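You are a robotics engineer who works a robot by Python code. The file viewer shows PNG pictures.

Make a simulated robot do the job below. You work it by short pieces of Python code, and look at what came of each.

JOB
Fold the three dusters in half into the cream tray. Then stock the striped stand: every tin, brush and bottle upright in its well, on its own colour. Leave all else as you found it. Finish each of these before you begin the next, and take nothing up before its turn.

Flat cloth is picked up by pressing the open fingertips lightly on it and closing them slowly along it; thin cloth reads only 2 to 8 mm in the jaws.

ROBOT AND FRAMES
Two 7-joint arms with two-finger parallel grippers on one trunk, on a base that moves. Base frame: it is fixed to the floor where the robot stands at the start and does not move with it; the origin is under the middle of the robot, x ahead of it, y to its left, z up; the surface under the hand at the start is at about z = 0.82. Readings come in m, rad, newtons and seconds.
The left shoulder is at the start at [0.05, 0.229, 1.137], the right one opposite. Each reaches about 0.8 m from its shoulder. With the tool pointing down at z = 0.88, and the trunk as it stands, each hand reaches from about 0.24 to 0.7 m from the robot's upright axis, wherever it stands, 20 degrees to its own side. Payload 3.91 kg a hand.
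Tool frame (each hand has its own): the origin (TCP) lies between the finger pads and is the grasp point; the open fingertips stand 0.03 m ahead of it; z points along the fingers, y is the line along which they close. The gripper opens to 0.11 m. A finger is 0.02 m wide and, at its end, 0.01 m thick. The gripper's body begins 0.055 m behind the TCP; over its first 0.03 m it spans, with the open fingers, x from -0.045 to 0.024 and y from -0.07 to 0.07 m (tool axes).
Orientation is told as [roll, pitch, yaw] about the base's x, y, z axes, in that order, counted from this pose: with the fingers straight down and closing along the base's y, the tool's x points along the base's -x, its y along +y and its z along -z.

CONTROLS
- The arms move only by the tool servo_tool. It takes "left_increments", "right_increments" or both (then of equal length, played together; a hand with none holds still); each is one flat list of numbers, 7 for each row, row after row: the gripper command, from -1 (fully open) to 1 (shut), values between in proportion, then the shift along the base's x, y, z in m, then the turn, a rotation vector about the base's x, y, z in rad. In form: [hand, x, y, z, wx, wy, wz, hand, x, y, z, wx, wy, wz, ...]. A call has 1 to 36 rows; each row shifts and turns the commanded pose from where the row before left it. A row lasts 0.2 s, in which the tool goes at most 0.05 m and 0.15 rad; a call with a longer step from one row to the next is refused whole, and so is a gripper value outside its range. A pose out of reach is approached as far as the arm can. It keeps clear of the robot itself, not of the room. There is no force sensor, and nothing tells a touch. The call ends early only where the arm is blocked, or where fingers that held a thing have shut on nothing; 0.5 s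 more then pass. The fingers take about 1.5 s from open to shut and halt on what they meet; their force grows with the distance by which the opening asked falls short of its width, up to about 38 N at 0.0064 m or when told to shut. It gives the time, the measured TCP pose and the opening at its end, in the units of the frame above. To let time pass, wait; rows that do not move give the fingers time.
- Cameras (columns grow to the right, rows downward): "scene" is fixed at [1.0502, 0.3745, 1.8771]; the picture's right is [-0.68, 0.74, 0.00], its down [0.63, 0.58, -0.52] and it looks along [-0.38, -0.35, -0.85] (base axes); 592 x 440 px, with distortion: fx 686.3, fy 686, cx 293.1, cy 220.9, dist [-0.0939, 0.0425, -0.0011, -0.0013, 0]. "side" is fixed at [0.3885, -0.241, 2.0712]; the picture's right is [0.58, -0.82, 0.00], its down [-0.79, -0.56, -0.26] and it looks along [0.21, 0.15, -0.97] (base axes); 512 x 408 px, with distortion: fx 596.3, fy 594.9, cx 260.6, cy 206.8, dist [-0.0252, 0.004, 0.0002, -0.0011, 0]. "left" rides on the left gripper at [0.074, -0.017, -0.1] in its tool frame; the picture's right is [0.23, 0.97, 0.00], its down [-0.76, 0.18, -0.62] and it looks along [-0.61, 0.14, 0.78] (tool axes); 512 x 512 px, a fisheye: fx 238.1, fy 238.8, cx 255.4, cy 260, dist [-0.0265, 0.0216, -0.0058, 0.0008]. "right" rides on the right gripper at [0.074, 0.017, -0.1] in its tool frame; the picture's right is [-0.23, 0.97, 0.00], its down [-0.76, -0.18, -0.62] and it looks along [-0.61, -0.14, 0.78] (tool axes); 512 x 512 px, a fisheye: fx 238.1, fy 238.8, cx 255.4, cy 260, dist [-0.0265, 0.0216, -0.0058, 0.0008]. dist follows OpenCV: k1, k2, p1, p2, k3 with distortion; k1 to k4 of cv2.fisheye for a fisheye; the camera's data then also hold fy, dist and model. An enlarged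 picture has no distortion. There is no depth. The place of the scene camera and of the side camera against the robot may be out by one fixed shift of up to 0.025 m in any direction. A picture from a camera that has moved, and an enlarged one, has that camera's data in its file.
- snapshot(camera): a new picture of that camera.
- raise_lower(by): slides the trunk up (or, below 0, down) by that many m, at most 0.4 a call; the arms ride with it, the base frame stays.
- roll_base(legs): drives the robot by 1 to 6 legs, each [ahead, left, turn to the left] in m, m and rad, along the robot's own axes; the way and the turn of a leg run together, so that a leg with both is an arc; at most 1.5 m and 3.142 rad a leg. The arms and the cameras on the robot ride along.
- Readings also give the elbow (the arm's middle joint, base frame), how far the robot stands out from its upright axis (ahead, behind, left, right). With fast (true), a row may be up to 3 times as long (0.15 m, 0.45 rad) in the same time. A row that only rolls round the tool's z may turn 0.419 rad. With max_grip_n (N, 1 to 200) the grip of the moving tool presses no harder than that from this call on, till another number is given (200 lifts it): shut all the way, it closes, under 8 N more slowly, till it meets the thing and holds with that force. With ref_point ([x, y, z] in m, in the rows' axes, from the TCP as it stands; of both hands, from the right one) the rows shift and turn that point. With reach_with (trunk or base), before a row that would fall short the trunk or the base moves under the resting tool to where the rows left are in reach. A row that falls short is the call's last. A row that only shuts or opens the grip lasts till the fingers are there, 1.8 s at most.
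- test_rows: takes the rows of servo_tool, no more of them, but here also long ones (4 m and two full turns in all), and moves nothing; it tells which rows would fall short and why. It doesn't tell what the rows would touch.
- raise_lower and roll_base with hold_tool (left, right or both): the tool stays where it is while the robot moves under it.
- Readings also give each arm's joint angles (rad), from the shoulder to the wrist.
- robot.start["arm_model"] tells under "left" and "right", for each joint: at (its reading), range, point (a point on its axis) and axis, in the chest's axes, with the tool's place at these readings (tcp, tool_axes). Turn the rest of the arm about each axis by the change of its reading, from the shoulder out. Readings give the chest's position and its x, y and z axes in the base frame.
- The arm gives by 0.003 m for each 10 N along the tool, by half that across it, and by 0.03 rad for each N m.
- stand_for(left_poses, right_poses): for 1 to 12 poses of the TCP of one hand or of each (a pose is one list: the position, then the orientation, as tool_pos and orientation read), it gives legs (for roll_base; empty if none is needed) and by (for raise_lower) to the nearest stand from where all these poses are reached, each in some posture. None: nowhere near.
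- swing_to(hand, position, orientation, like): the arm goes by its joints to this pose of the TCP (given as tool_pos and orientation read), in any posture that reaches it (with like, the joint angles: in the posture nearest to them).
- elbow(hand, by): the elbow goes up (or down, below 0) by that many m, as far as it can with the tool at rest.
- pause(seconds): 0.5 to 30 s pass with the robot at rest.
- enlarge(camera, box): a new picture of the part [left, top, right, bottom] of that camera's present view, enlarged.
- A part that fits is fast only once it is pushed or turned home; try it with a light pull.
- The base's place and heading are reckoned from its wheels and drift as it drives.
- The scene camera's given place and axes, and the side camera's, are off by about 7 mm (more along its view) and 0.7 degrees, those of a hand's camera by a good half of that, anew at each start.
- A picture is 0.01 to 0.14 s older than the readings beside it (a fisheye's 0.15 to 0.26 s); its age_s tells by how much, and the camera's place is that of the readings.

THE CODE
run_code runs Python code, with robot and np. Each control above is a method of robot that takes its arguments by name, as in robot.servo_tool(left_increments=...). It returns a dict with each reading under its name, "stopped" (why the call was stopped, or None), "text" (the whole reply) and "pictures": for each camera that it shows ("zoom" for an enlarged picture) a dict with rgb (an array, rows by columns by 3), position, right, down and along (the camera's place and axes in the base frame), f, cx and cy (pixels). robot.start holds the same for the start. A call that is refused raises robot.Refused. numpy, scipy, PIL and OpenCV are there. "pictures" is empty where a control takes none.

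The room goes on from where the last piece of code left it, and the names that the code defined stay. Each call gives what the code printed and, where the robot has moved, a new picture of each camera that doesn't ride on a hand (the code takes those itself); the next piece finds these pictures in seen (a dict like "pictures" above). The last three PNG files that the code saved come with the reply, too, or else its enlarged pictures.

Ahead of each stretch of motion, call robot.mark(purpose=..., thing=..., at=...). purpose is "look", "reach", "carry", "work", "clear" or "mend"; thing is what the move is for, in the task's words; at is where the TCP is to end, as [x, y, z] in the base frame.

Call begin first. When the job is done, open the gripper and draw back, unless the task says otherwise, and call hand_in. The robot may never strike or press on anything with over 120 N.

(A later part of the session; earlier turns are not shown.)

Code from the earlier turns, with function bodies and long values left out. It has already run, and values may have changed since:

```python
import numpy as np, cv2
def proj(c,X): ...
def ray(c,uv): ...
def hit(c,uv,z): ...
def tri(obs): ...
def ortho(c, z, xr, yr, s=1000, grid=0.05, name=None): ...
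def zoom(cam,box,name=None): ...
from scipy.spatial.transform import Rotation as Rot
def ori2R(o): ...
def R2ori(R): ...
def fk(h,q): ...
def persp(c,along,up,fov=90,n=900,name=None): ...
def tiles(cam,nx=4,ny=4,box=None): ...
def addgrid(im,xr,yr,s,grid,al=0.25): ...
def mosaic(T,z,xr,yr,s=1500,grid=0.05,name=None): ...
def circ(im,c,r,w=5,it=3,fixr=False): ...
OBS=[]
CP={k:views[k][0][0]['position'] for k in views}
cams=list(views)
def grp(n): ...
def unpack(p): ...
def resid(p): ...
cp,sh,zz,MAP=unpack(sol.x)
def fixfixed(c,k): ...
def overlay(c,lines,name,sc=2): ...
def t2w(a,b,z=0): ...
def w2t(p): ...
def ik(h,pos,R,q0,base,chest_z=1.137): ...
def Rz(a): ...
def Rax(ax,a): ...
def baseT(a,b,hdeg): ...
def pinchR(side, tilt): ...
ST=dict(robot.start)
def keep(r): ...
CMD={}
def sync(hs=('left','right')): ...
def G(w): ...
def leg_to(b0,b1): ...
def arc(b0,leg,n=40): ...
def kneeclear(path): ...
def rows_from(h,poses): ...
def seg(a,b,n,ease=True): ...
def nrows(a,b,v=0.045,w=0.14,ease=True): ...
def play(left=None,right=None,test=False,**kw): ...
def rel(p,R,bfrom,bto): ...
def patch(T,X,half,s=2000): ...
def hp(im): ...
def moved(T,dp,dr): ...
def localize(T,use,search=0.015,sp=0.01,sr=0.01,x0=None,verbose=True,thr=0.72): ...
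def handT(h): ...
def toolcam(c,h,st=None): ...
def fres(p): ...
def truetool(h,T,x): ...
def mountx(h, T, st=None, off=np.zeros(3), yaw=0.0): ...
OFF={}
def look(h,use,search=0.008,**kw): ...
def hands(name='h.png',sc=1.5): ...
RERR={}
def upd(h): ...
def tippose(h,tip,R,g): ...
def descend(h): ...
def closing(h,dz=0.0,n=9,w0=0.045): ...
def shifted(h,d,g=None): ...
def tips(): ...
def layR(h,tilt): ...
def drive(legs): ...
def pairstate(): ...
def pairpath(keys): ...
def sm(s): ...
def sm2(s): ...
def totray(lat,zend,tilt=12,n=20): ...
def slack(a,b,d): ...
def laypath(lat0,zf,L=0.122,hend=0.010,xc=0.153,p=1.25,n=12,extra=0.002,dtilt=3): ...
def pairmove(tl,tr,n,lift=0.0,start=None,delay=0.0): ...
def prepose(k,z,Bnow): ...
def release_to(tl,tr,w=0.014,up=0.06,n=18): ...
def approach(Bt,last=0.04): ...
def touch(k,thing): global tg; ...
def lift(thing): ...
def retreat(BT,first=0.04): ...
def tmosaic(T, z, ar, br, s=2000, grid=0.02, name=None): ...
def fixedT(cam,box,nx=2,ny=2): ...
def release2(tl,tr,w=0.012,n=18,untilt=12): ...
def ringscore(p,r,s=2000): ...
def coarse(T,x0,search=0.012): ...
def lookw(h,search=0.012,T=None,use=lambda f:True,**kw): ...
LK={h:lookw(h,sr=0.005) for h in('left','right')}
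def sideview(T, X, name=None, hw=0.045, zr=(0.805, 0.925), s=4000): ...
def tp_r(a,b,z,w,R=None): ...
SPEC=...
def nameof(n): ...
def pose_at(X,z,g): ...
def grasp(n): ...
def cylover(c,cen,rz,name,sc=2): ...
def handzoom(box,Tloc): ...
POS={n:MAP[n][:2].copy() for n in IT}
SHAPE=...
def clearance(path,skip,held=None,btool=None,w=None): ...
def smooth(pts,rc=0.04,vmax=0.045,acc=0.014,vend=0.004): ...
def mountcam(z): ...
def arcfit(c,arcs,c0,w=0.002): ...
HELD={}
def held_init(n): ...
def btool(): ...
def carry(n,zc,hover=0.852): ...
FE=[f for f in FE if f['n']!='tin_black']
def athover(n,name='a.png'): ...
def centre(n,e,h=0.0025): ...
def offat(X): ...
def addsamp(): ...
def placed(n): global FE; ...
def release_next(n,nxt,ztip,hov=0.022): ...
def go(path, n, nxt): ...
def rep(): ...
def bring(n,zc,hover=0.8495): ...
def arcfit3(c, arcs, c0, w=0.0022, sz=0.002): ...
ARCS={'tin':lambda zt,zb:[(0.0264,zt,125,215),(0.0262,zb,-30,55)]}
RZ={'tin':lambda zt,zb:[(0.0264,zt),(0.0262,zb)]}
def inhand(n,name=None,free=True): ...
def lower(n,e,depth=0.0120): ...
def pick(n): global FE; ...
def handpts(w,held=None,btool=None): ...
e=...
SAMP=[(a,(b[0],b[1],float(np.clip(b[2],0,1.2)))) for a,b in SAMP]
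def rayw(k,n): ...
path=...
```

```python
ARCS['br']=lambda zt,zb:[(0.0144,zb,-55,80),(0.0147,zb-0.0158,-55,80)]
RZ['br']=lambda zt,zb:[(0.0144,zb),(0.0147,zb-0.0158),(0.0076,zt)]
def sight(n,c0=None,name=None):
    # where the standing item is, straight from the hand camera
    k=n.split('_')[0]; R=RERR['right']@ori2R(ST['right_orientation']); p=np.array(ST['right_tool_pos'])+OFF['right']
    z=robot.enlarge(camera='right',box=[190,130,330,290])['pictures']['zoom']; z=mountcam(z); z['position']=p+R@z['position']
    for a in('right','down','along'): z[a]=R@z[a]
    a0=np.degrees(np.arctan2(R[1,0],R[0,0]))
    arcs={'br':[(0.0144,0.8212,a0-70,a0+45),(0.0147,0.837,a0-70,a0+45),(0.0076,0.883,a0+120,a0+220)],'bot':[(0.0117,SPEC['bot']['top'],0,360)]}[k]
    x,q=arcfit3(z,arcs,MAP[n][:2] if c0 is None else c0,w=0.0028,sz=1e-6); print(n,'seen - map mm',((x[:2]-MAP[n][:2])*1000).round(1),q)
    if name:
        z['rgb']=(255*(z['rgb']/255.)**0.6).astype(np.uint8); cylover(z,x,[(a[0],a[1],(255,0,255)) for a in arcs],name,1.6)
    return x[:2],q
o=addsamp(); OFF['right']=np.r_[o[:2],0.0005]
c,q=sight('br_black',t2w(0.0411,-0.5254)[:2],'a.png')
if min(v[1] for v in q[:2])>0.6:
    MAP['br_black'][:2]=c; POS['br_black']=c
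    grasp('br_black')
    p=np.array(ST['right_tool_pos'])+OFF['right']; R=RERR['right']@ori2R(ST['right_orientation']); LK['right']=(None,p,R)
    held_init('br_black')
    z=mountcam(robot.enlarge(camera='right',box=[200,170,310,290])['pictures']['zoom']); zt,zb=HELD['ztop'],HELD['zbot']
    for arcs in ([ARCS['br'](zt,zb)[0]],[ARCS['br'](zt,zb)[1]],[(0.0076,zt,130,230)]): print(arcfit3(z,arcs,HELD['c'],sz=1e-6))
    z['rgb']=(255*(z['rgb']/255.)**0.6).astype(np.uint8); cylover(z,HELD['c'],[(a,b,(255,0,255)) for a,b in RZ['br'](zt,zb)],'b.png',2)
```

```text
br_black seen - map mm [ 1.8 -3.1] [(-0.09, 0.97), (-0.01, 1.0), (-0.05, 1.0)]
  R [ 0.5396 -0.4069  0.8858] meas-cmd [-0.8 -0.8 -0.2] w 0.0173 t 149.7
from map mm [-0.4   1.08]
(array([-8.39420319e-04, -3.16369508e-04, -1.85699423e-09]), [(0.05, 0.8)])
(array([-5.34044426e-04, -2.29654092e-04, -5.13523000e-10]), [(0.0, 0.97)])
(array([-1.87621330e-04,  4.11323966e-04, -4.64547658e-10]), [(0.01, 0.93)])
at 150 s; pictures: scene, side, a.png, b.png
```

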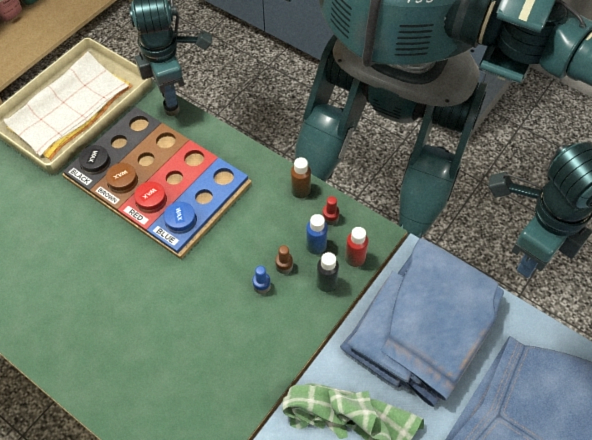

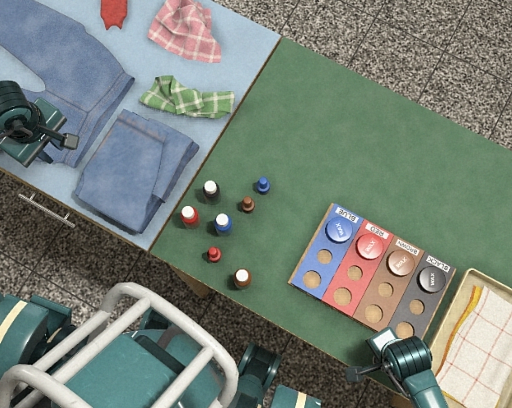

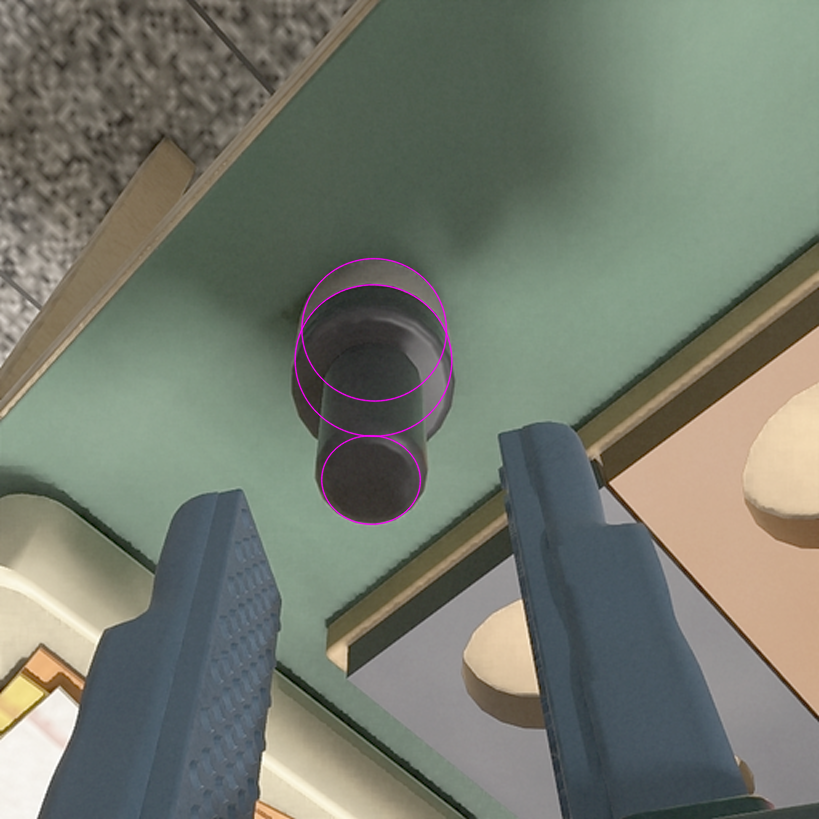

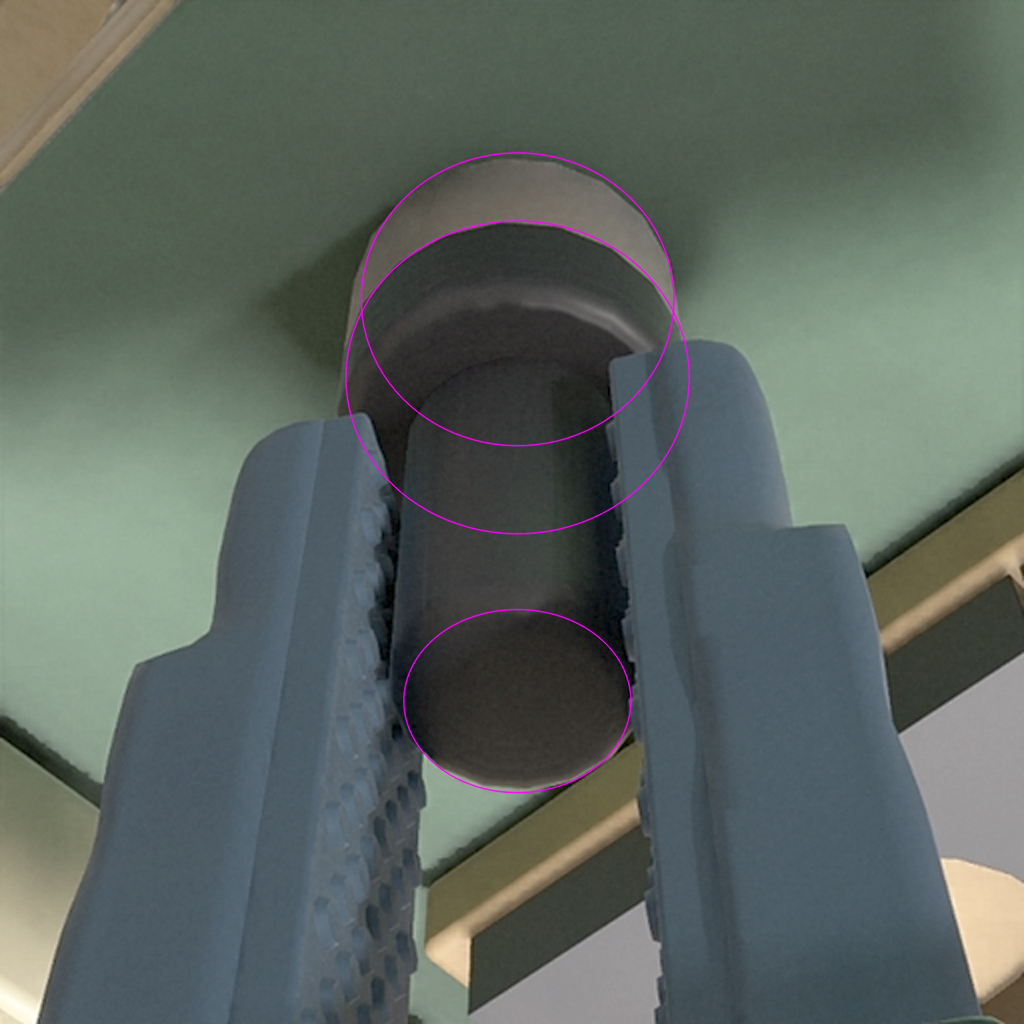

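```python
ARCS['br']=lambda zt,zb:[(0.0142,zb,-55,75),(0.0146,zb-0.0158,-55,75),(0.0075,zt,135,225)]
RZ['br']=lambda zt,zb:[(0.0142,zb),(0.0146,zb-0.0158),(0.0075,zt)]
def btool(): return np.r_[HELD['c'],HELD['zbot']]
def lookw(h,search=0.008,T=None,use=lambda f:True,sr=0.003,sp=np.array([0.003,0.003,0.0008])):
    T=T or handT(h); x0=mountx(h,T,off=OFF[h],yaw=-0.0045)
    x,sd=localize(T,use,search=0.005,x0=x0,sr=sr,sp=sp)
    if sd is None: x,sd=localize(T,use,search=0.005,x0=coarse(T,x0,0.004),sr=sr,sp=sp); x=x if sd is not None else x0
    p,R=truetool(h,T,x); e=Rot.from_matrix(R@ori2R(ST[h+'_orientation']).T).as_rotvec()
    print(h,'true-told mm',((p-ST[h+'_tool_pos'])*1000).round(1),'model',(OFF[h]*1000).round(1),'rot mrad',(e*1000).round(1))
    return moved(T,x[:3],x[3:]),p,R
def athover(n,name='a.png'):
    k,col=n.split('_'); wn=SPEC[k]['well']+col; W=MAP[wn]
    LK['right']=lookw('right',use=lambda f:f['n']!=wn); T,p,R=LK['right']
    zi=inhand(n); xb,qb=arcfit3(zi,ARCS[k](HELD['ztop'],HELD['zbot'])[:1],HELD['c'],w=0.001,sz=1e-6); print('bottom arc alone',(xb[:2]*1000).round(2),qb)
    B_=p+R@btool(); e=B_-W
    z=handzoom([195,145,315,265],T); r_={'tin':(0.0262,0.0281),'bot':(0.0173,0.0188),'br':(0.0142,0.0159)}[k]
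    a0=np.degrees(np.arctan2(R[1,0],R[0,0])); xw,qw=arcfit3(z,[(r_[1],0.845,a0-70,a0+45)],W[:2],w=0.0011,sz=1e-6)
    print('bottom - well mm',(e*1000).round(2),'| well arc seen - map',((xw[:2]-W[:2])*1000).round(2),qw)
    L=[([[c[0]+rr*np.cos(t),c[1]+rr*np.sin(t),c[2]] for t in np.linspace(0,2*np.pi,90)],col_) for c,rr,col_ in((B_,r_[0],(255,0,255)),(W,r_[1],(255,255,0)))]
    z['rgb']=(255*(z['rgb']/255.)**0.6).astype(np.uint8); overlay(z,L,name,1.8)
    if qw[0][1]>0.8: e=e-0.6*np.r_[xw[:2]-W[:2],0]
    return e
inhand('br_black')
e=bring('br_black',0.868,hover=0.8515)
```

```text
in hand mm [-0.83 -0.28] dz 1.06 ztop 4.4 [(-0.05, 0.8), (0.05, 1.0), (-0.01, 0.72)]
rows 8 clear (0.0209, 'tin_black', 7)
first half (0.0774, 'tin_black', 3)
  R [ 0.6723 -0.4078  0.9169] meas-cmd [ 0.1 -0.7  0.1] w 0.0173 t 151.7
n 5 med err mm 0.09 dp mm [ -0.5 -12.4   0.3] dr mrad [-1.   0.1 -3.5] sd [0.6 0.6 0.5 2.9 2.9 2.4]
right true-told mm [ -0.3 -12.6   1. ] model [ -0.1 -12.5   0.9] rot mrad [ 0.2  0.  -4.3]
in hand mm [-0.79 -0.27] dz -0.13 ztop 4.2 [(-0.06, 0.85), (0.04, 0.95), (0.01, 0.8)]
bottom arc alone [-0.85 -0.46] [(0.05, 0.82)]
bottom - well mm [-0.28 -1.02  6.85] | well arc seen - map [-0.22 -0.07] [(-0.0, 1.0)]
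at 152 s; pictures: scene, side, a.png
```

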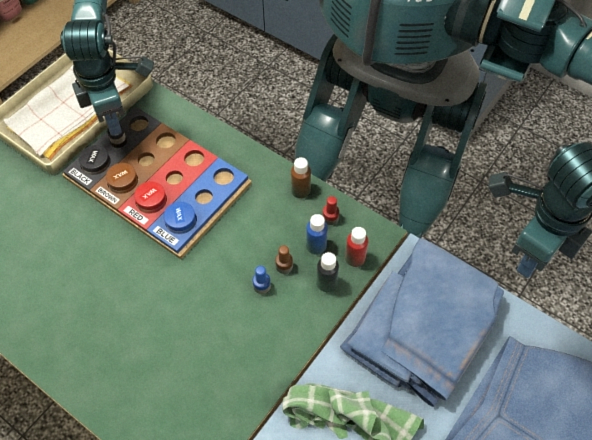

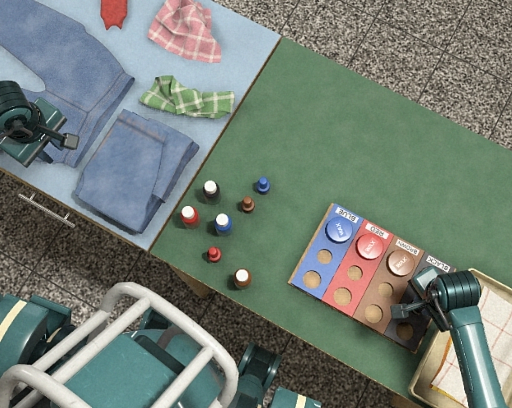

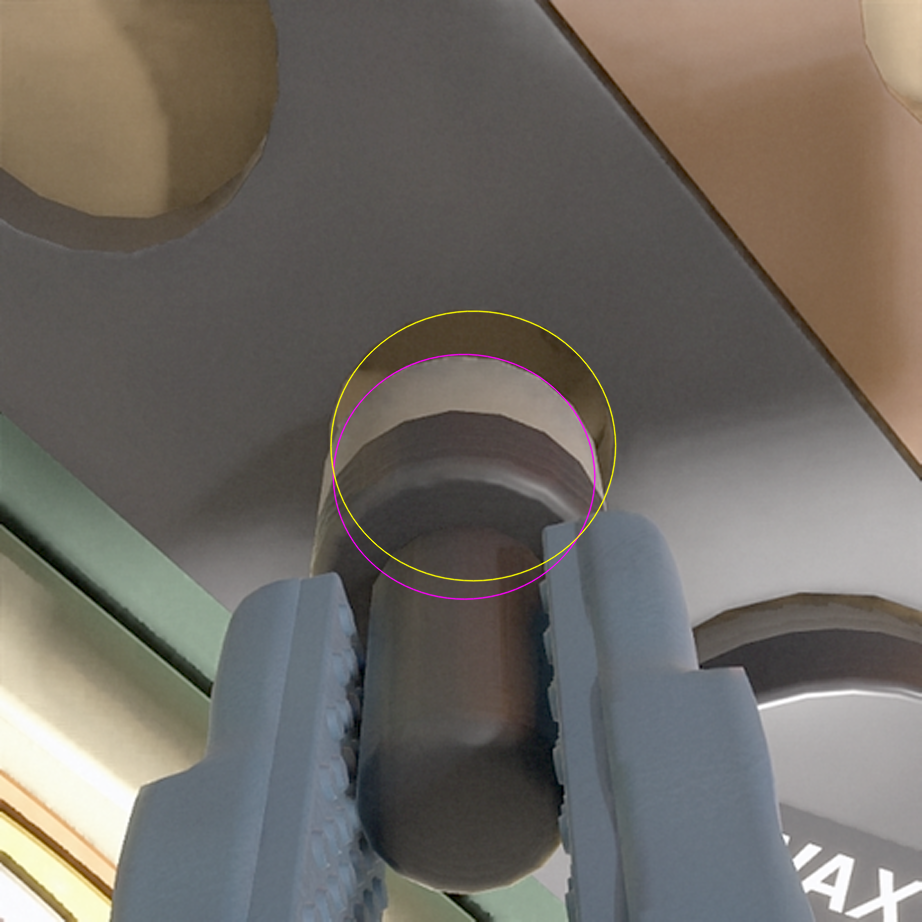

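```python
def topfit(n):
    k=n.split('_')[0]; z=mountcam(robot.enlarge(camera='right',box=[190,160,320,300] if k!='bot' else [185,170,335,330])['pictures']['zoom'])
    a=ARCS[k](HELD['ztop'],HELD['zbot'])[{'tin':0,'br':2,'bot':1}[k]]
    return arcfit3(z,[a],HELD['c'],sz=1e-6)[0][:2]
def lower(n,e,depth=0.0117):
    c0=topfit(n); a=CMD['right']; R=a[1]; tgt=np.array(ST['right_tool_pos'])-e-[0,0,depth]; z0=a[0][2]; zr=tgt[2]+depth
    zs=[max(zr+0.002,(z0+zr+0.002)/2),zr+0.0005,zr-0.004,zr-0.009,tgt[2]]
    play(None,[[np.r_[tgt[:2],z],R,1.0] for z in zs]); lag=ST['right_tool_pos'][2]-tgt[2]; slip=np.linalg.norm(topfit(n)-c0)
    print('lag mm',round(lag*1000,1),'slip mm',round(slip*1000,2)); return lag<0.0025 and slip<0.0012
def pick(n):
    OFF['right']=offat(MAP[n]); OFF['right'][2]=0.0005
    c,q=sight(n,None,'c.png')
    if min(v[1] for v in q[:2])<0.55: return False
    MAP[n]=MAP[n].copy(); MAP[n][:2]=c; grasp(n)
    p=np.array(ST['right_tool_pos'])+OFF['right']; R=RERR['right']@ori2R(ST['right_orientation']); LK['right']=(None,p,R)
    held_init(n); inhand(n,'b.png')
    global FE; FE=[f for f in FE if f['n']!=n]
    return abs(ST['right_grip_width']-SPEC[n.split('_')[0]]['d'])<0.004
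if lower('br_black',e):
    path=release_next('br_black','br_brown',0.912,hov=0.018); go(path,'br_black','br_brown')
    if pick('br_brown'): e=bring('br_brown',0.875,hover=0.8515)
```

```text
R [ 0.6719 -0.4067  0.8983] meas-cmd [-0.6  0.1 -0.1] w 0.0173 t 153.1
lag mm -0.1 slip mm 0.04
rows 15 clear (0.0184, 'tin_black', 0) (0.0146, 'tin_black', 0)
  R [ 0.6723 -0.4072  0.8983] meas-cmd [-0.2 -0.4 -0.1] w 0.0281 t 153.7
  R [6.436e-01 6.000e-04 9.306e-01] meas-cmd [-0.3 -0.8  0.1] w 0.0342 t 156.9
br_brown seen - map mm [ 0.2 -1. ] [(-0.15, 0.82), (-0.0, 0.9), (-0.11, 1.0)]
  R [0.6439 0.     0.8863] meas-cmd [-0.2 -0.4  0.3] w 0.0173 t 159.6
from map mm [-0.01  0.47]
in hand mm [-0.13 -0.26] dz 0.28 ztop 4.1 [(-0.06, 0.75), (0.04, 0.93), (0.04, 0.85)]
rows 13 clear (0.0177, 'tin_blue', 6)
first half (0.0216, 'tin_blue', 5)
  R [ 0.6637 -0.3378  0.9164] meas-cmd [-0.8 -1.1 -0.2] w 0.0173 t 162.6
n 6 med err mm 0.09 dp mm [  0.7 -12.1   0.4] dr mrad [-0.6  0.4 -4.4] sd [0.6 0.6 0.4 2.7 2.9 2. ]
right true-told mm [  0.9 -12.3   0.6] model [  0.7 -12.3   0.8] rot mrad [-0.2 -0.  -5. ]
in hand mm [-0.21 -0.28] dz 0.18 ztop 4.3 [(-0.07, 0.88), (0.05, 0.97), (0.0, 0.82)]
bottom arc alone [-0.29 -0.39] [(0.04, 0.82)]
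bottom - well mm [-0.62 -1.41  5.99] | well arc seen - map [-0.09  0.05] [(0.0, 1.0)]
at 163 s; pictures: scene, side, c.png, b.png, a.png
```

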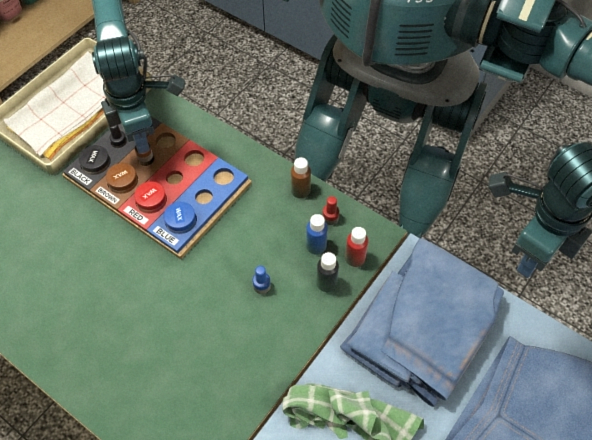

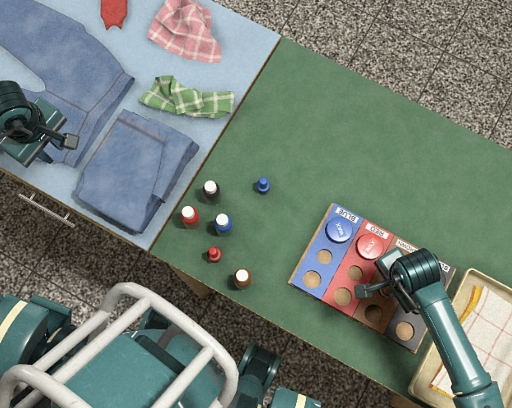

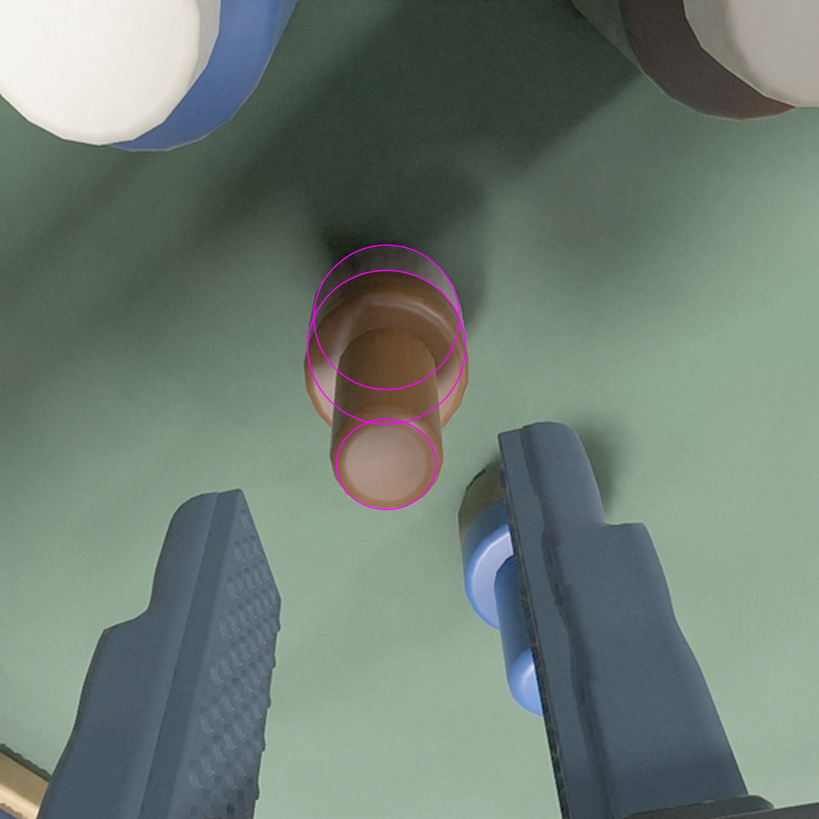

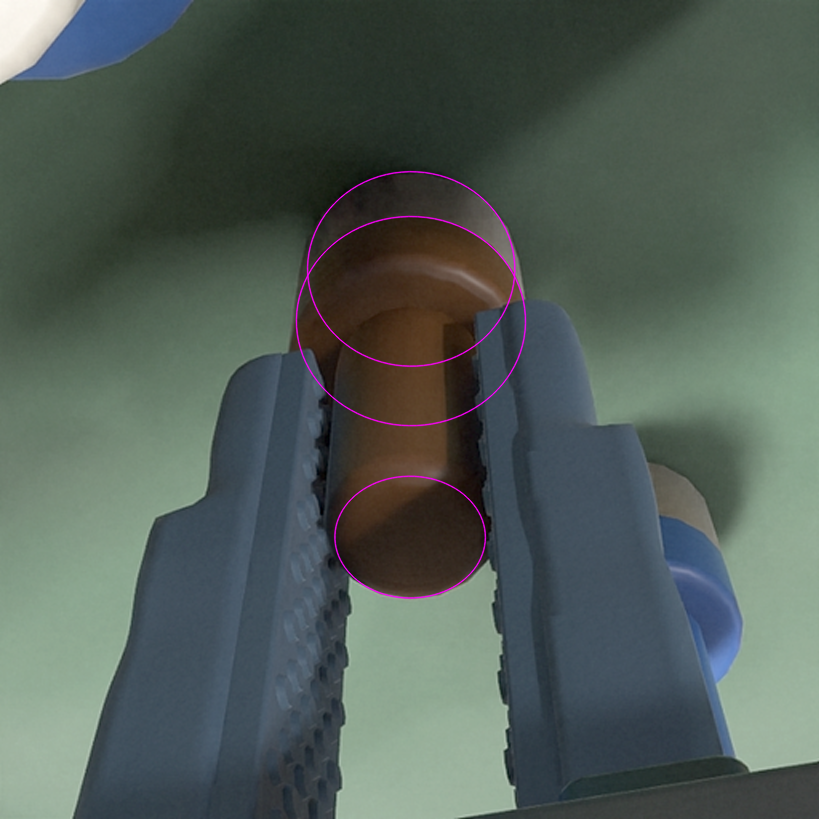

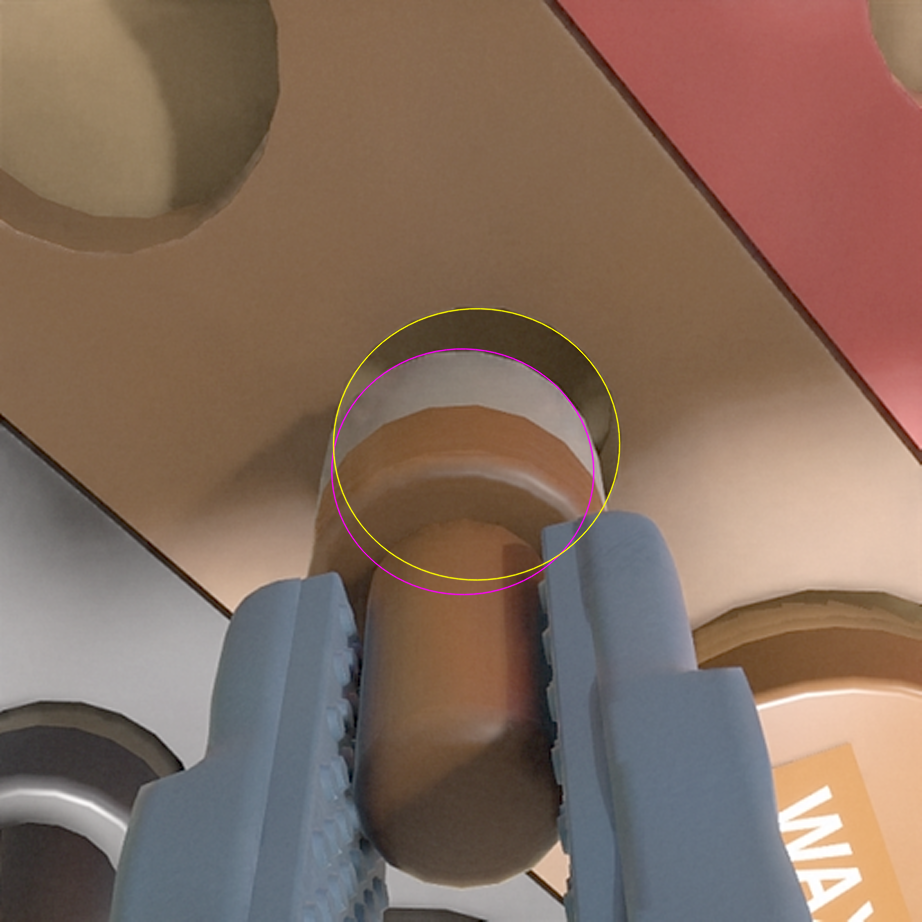

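```python
if lower('br_brown',e,0.0122):
    path=release_next('br_brown','br_red',0.928,hov=0.018); go(path,'br_brown','br_red')
    if pick('br_red'): e=bring('br_red',0.925,hover=0.8515)
```

```text
R [ 0.6634 -0.3368  0.898 ] meas-cmd [-0.9 -0.4 -0.2] w 0.0173 t 164.0
lag mm -0.2 slip mm 0.08
rows 14 clear (0.0182, 'tin_brown', 0) (0.0141, 'tin_brown', 0)
  R [ 0.6634 -0.3368  0.898 ] meas-cmd [-0.9 -0.4 -0.2] w 0.0281 t 164.6
  R [ 0.5128 -0.0065  0.9304] meas-cmd [-1.2 -0.3  0.4] w 0.0346 t 167.6
br_red seen - map mm [ 0.4 -1.6] [(-0.12, 0.85), (0.03, 1.0), (-0.59, 0.05)]
  R [ 0.5139 -0.0083  0.8864] meas-cmd [-0.5 -0.5  0.4] w 0.0173 t 170.2
from map mm [-0.24  0.68]
in hand mm [-1.65 -0.31] dz 1.26 ztop 5.2 [(-0.08, 0.85), (0.05, 0.97), (0.01, 0.9)]
rows 14 clear (0.0211, 'tin_red', 12)
first half (0.0222, 'bot_blue', 0)
  R [ 0.6542 -0.2658  0.918 ] meas-cmd [-0.4 -0.7  0.3] w 0.0169 t 173.3
n 5 med err mm 0.1 dp mm [  1.8 -11.3   2.7] dr mrad [-0.7  0.7 -4.2] sd [0.6 0.6 0.6 2.8 3.  2.1]
right true-told mm [  2.1 -11.5   2.8] model [  1.5 -12.2   0.7] rot mrad [-0.5 -0.2 -5.2]
in hand mm [-1.64 -0.28] dz -0.0 ztop 5.2 [(-0.06, 0.85), (0.05, 0.97), (-0.01, 0.9)]
bottom arc alone [-1.72 -0.45] [(0.05, 0.8)]
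bottom - well mm [-0.22 -0.15  8.85] | well arc seen - map [-0.    0.08] [(-0.0, 1.0)]
at 173 s; pictures: scene, side, c.png, b.png, a.png
```

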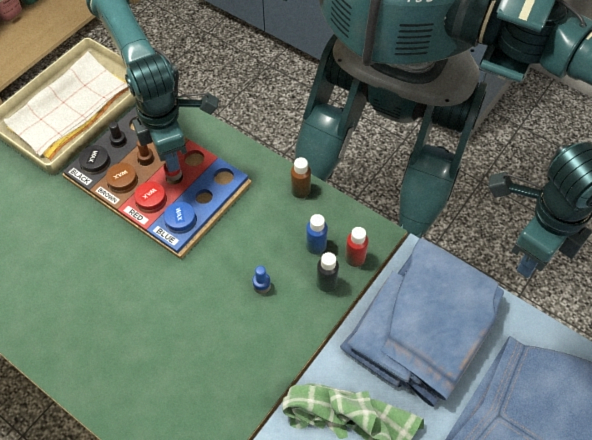

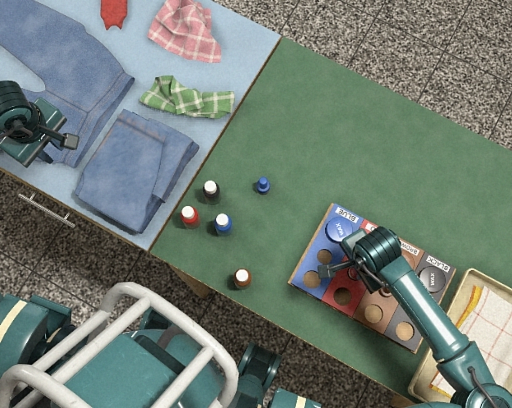

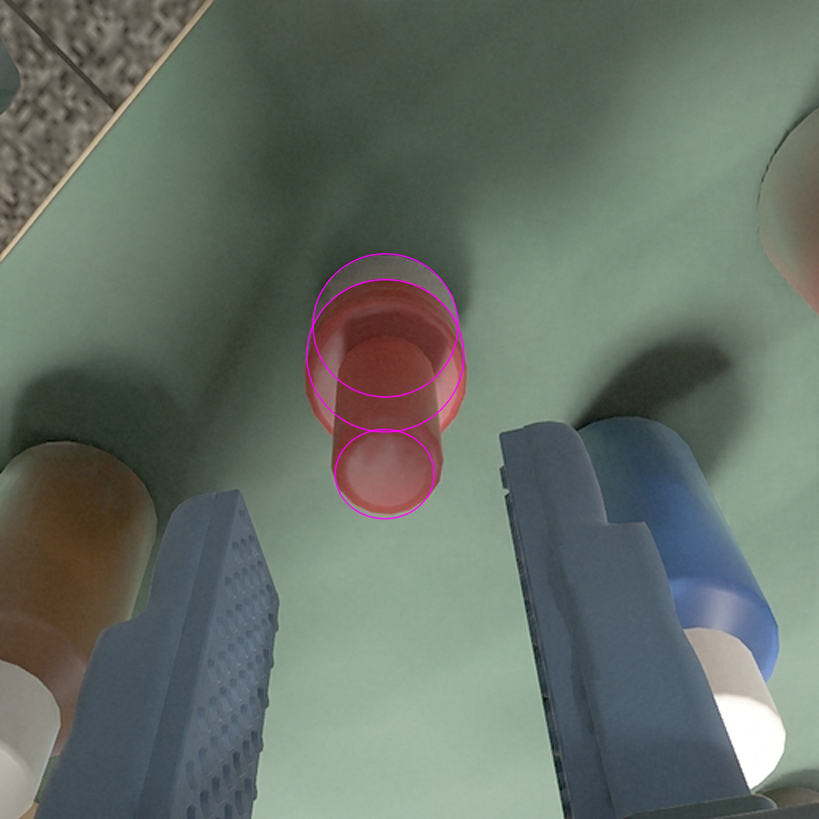

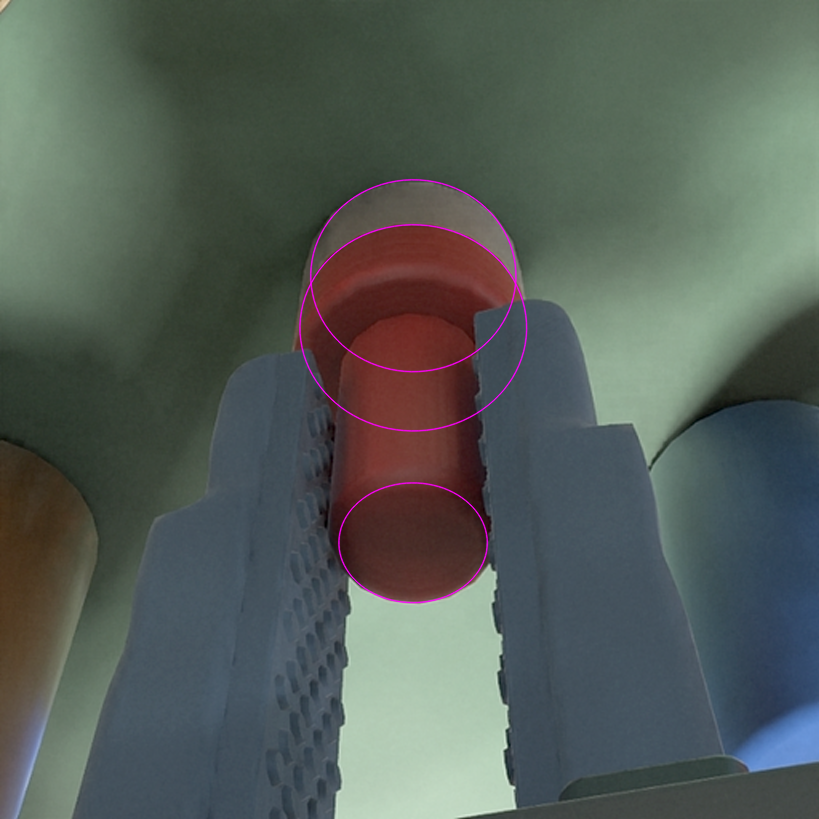

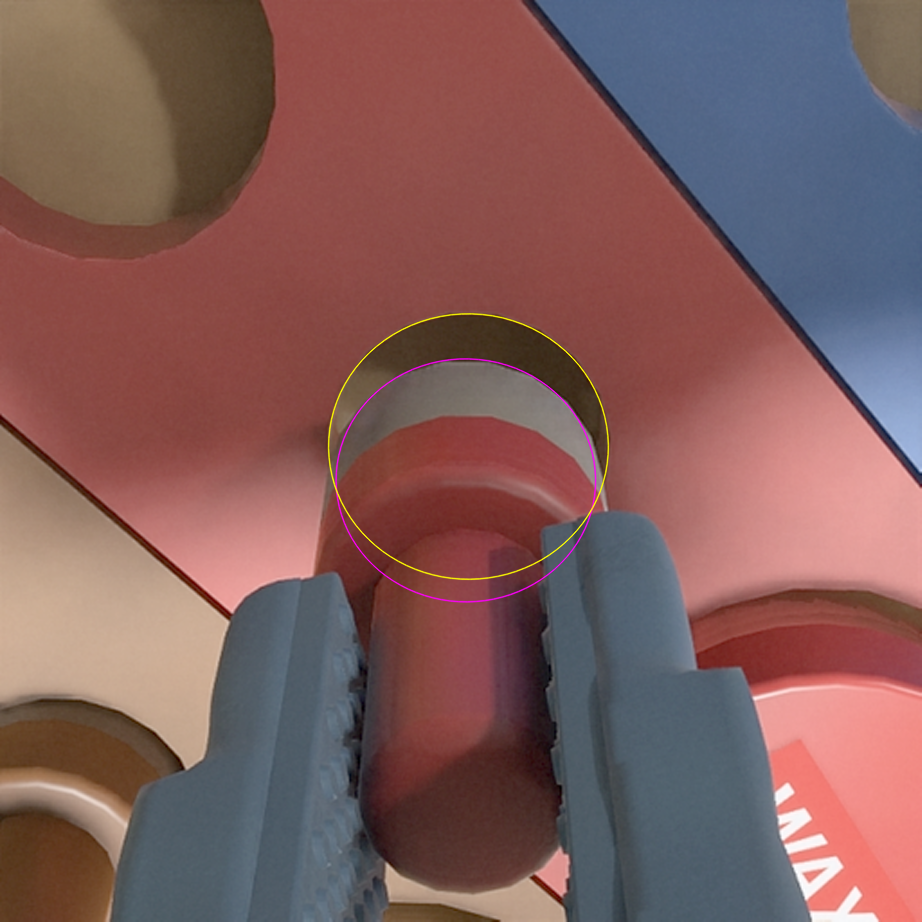

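```python
SAMP.pop()
e=athover('br_red'); T,p,R=LK['right']; d=p-np.array(ST['right_tool_pos'])-OFF['right']; print('vs model',(d*1000).round(1), T[0].get('age_s'))
if d[2]>0.0012: e=e-d*[0.6,0.6,1]
print(e)
def bring(n,zc,hover=0.8495):
    k,col=n.split('_'); W=MAP[SPEC[k]['well']+col]; o0=OFF['right']; OFF['right']=offat(W)
    path,end=carry(n,zc,hover); OFF['right']=o0; c=clearance(path[:len(path)//2],n,n,btool(),SPEC[k]['d']); print('first half',c); OFF['right']=offat(W)
    assert c[0]>0.005
    robot.mark(purpose='carry',thing=nameof(n),at=[float(v) for v in end-[0,0,0.018]])
    play(None,path+path[-1:]); e=athover(n); addsamp(); return e
def go(path,n,nxt):
    play(None,path[:1]); robot.mark(purpose='reach',thing=nameof(nxt),at=[float(v) for v in path[-1][0]]); play(None,path[1:])
if lower('br_red',e,0.0125):
    path=release_next('br_red','br_blue',0.912,hov=0.018); go(path,'br_red','br_blue')
    if pick('br_blue'): e=bring('br_blue',0.882,hover=0.8515)
```

```text
n 5 med err mm 0.1 dp mm [  1.8 -11.3   2.7] dr mrad [-0.7  0.7 -4.1] sd [0.6 0.6 0.6 2.8 3.  2.1]
right true-told mm [  2.1 -11.5   2.8] model [  1.5 -12.2   0.7] rot mrad [-0.5 -0.2 -5.2]
in hand mm [-1.66 -0.27] dz 0.02 ztop 5.2 [(-0.06, 0.85), (0.05, 0.97), (-0.01, 0.9)]
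bottom arc alone [-1.73 -0.47] [(0.06, 0.8)]
bottom - well mm [-0.2  -0.16  8.8 ] | well arc seen - map [-0.01  0.07] [(0.0, 1.0)]
vs model [0.6 0.6 2. ] 0.174
[-0.00052741 -0.0005848   0.00675748]
  R [ 0.6542 -0.2657  0.8993] meas-cmd [-0.5 -0.5  0.6] w 0.0169 t 174.6
lag mm 0.6 slip mm 2.8
at 175 s; pictures: scene, side, a.png
```

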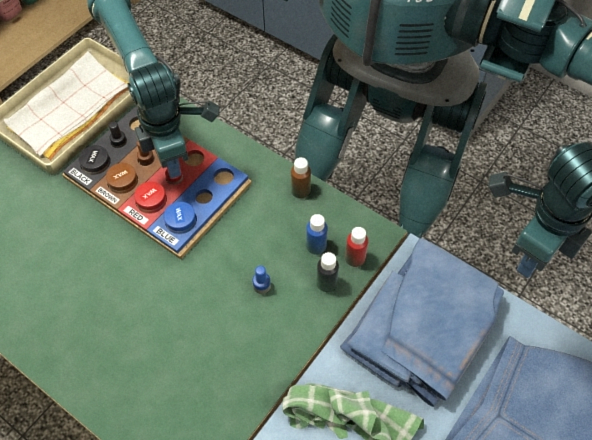

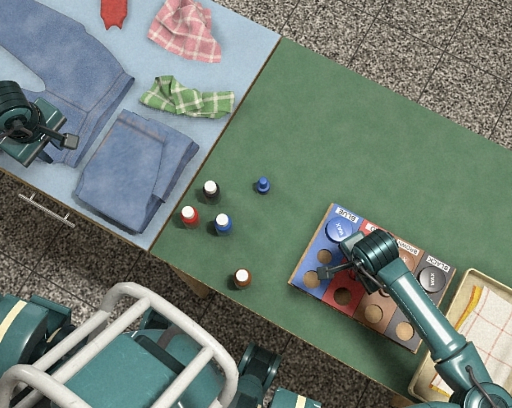

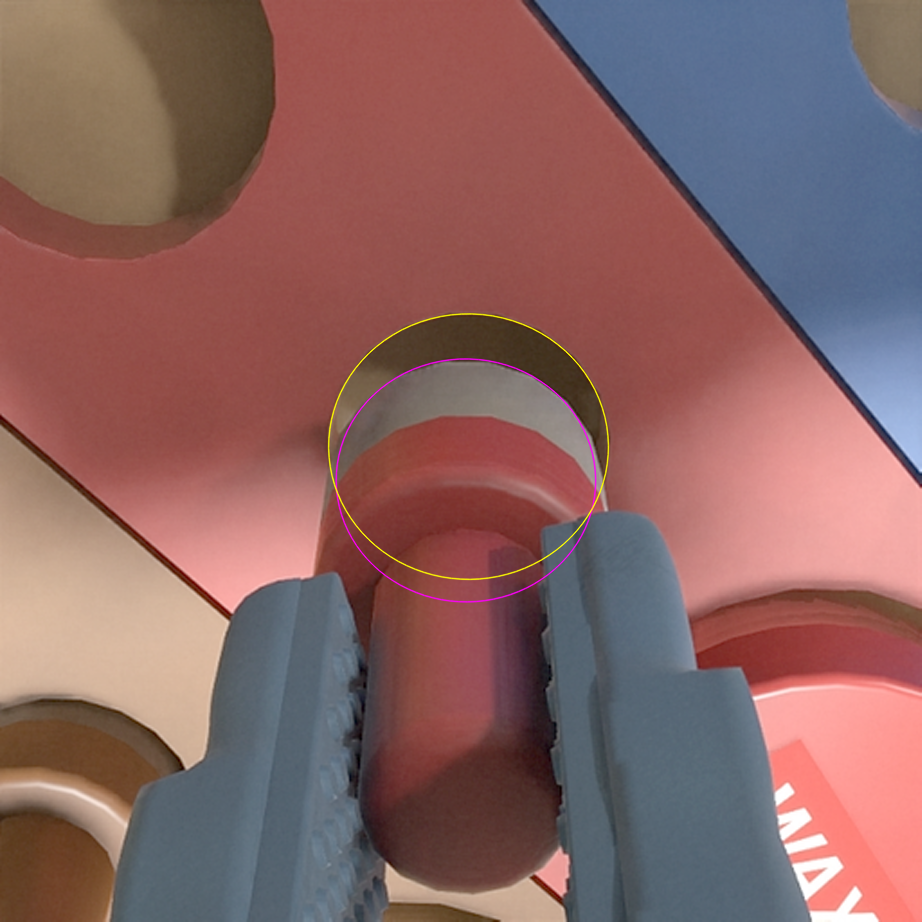

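```python
z=mountcam(robot.enlarge(camera='right',box=[195,160,315,285])['pictures']['zoom']); z['rgb']=(255*(z['rgb']/255.)**0.6).astype(np.uint8)
cylover(z,HELD['c'],[(a,b,(0,255,255)) for a,b in RZ['br'](HELD['ztop'],HELD['zbot'])],'a.png',1.8)
zoom('scene',[125,125,215,200],'b.png');
```

```text
at 175 s; pictures: a.png, b.png
```

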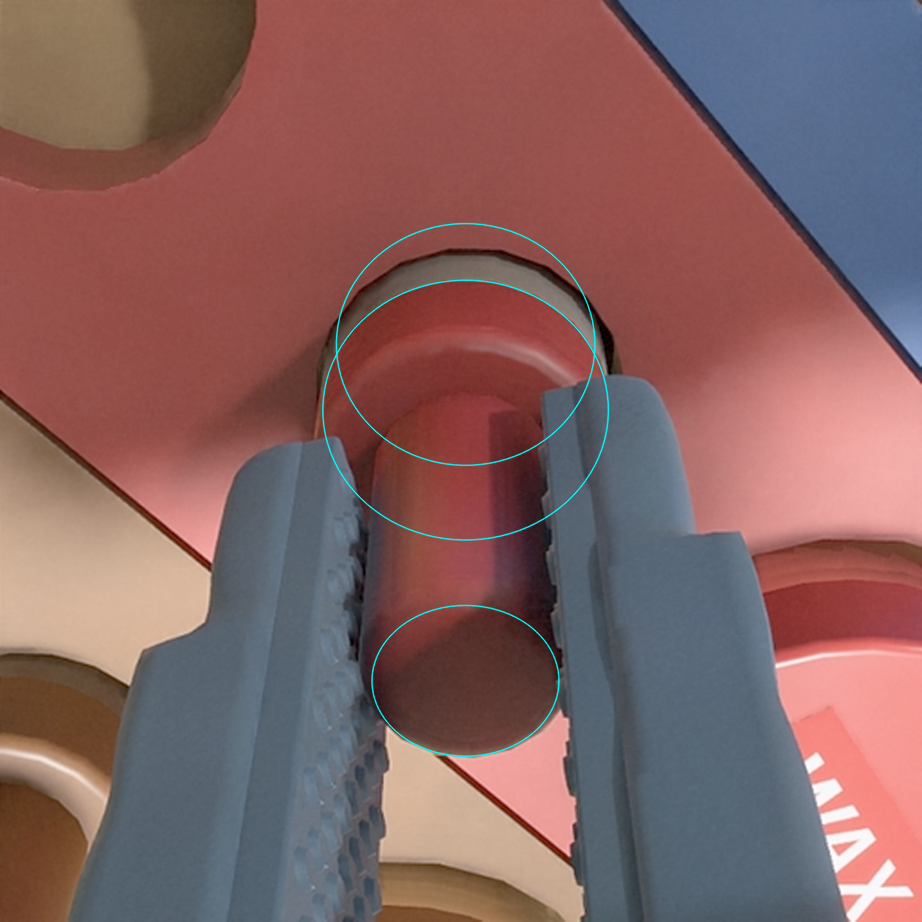

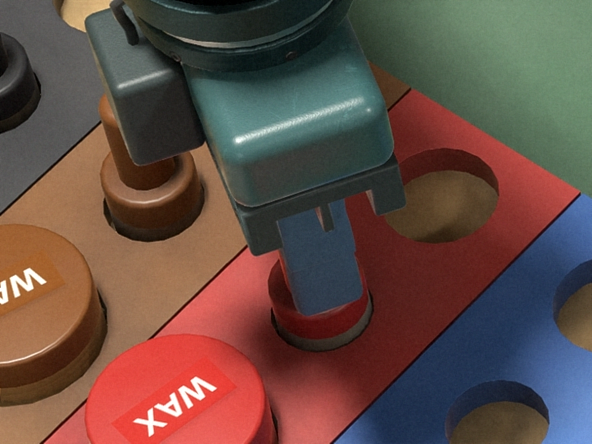

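```python
def topfit(n):
    k=n.split('_')[0]; z=mountcam(robot.enlarge(camera='right',box=[190,160,320,300] if k!='bot' else [185,170,335,330])['pictures']['zoom'])
    a=ARCS[k](HELD['ztop'],HELD['zbot'])[{'tin':0,'br':1,'bot':1}[k]]
    return arcfit3(z,[a],HELD['c'],w=0.001,sz=1e-6)[0][:2]
path=release_next('br_red','br_blue',0.912,hov=0.018); go(path,'br_red','br_blue')
if pick('br_blue'): e=bring('br_blue',0.882,hover=0.8515)
```

```text
rows 12 clear (0.0194, 'tin_red', 0) (0.0176, 'tin_red', 0)
  R [ 0.6542 -0.2656  0.8993] meas-cmd [-0.5 -0.4  0.6] w 0.0281 t 175.2
  R [6.974e-01 2.000e-04 9.310e-01] meas-cmd [-0.9  0.2  0.4] w 0.0338 t 177.8
br_blue seen - map mm [-0.3  0.1] [(-0.01, 0.93), (0.07, 1.0), (0.1, 0.93)]
  R [ 6.969e-01 -4.000e-04  8.858e-01] meas-cmd [-1.2 -0.5 -0.2] w 0.0169 t 180.7
from map mm [-0.86  0.98]
in hand mm [-1.7  -0.29] dz 0.24 ztop 3.5 [(-0.05, 0.57), (0.05, 0.97), (0.01, 0.93)]
rows 10 clear (0.0208, 'tin_blue', 8)
first half (0.0475, 'tin_blue', 4)
  R [ 0.645  -0.1948  0.9156] meas-cmd [-1.3 -0.6 -0.5] w 0.0169 t 183.1
n 4 med err mm 0.07 dp mm [  2.6 -11.    0.5] dr mrad [-0.7  0.8 -4. ] sd [0.7 0.6 0.7 2.2 3.  2.2]
right true-told mm [  2.7 -11.3   0.9] model [  2.3 -12.    0.7] rot mrad [-0.8 -0.1 -4.2]
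in hand mm [-1.72 -0.33] dz 0.07 ztop 3.6 [(-0.07, 0.88), (0.05, 0.95), (0.0, 0.88)]
bottom arc alone [-1.8  -0.51] [(0.04, 0.93)]
bottom - well mm [-1.36 -0.14  6.12] | well arc seen - map [-0.24  0.05] [(0.0, 1.0)]
at 183 s; pictures: scene, side, c.png, b.png, a.png
```

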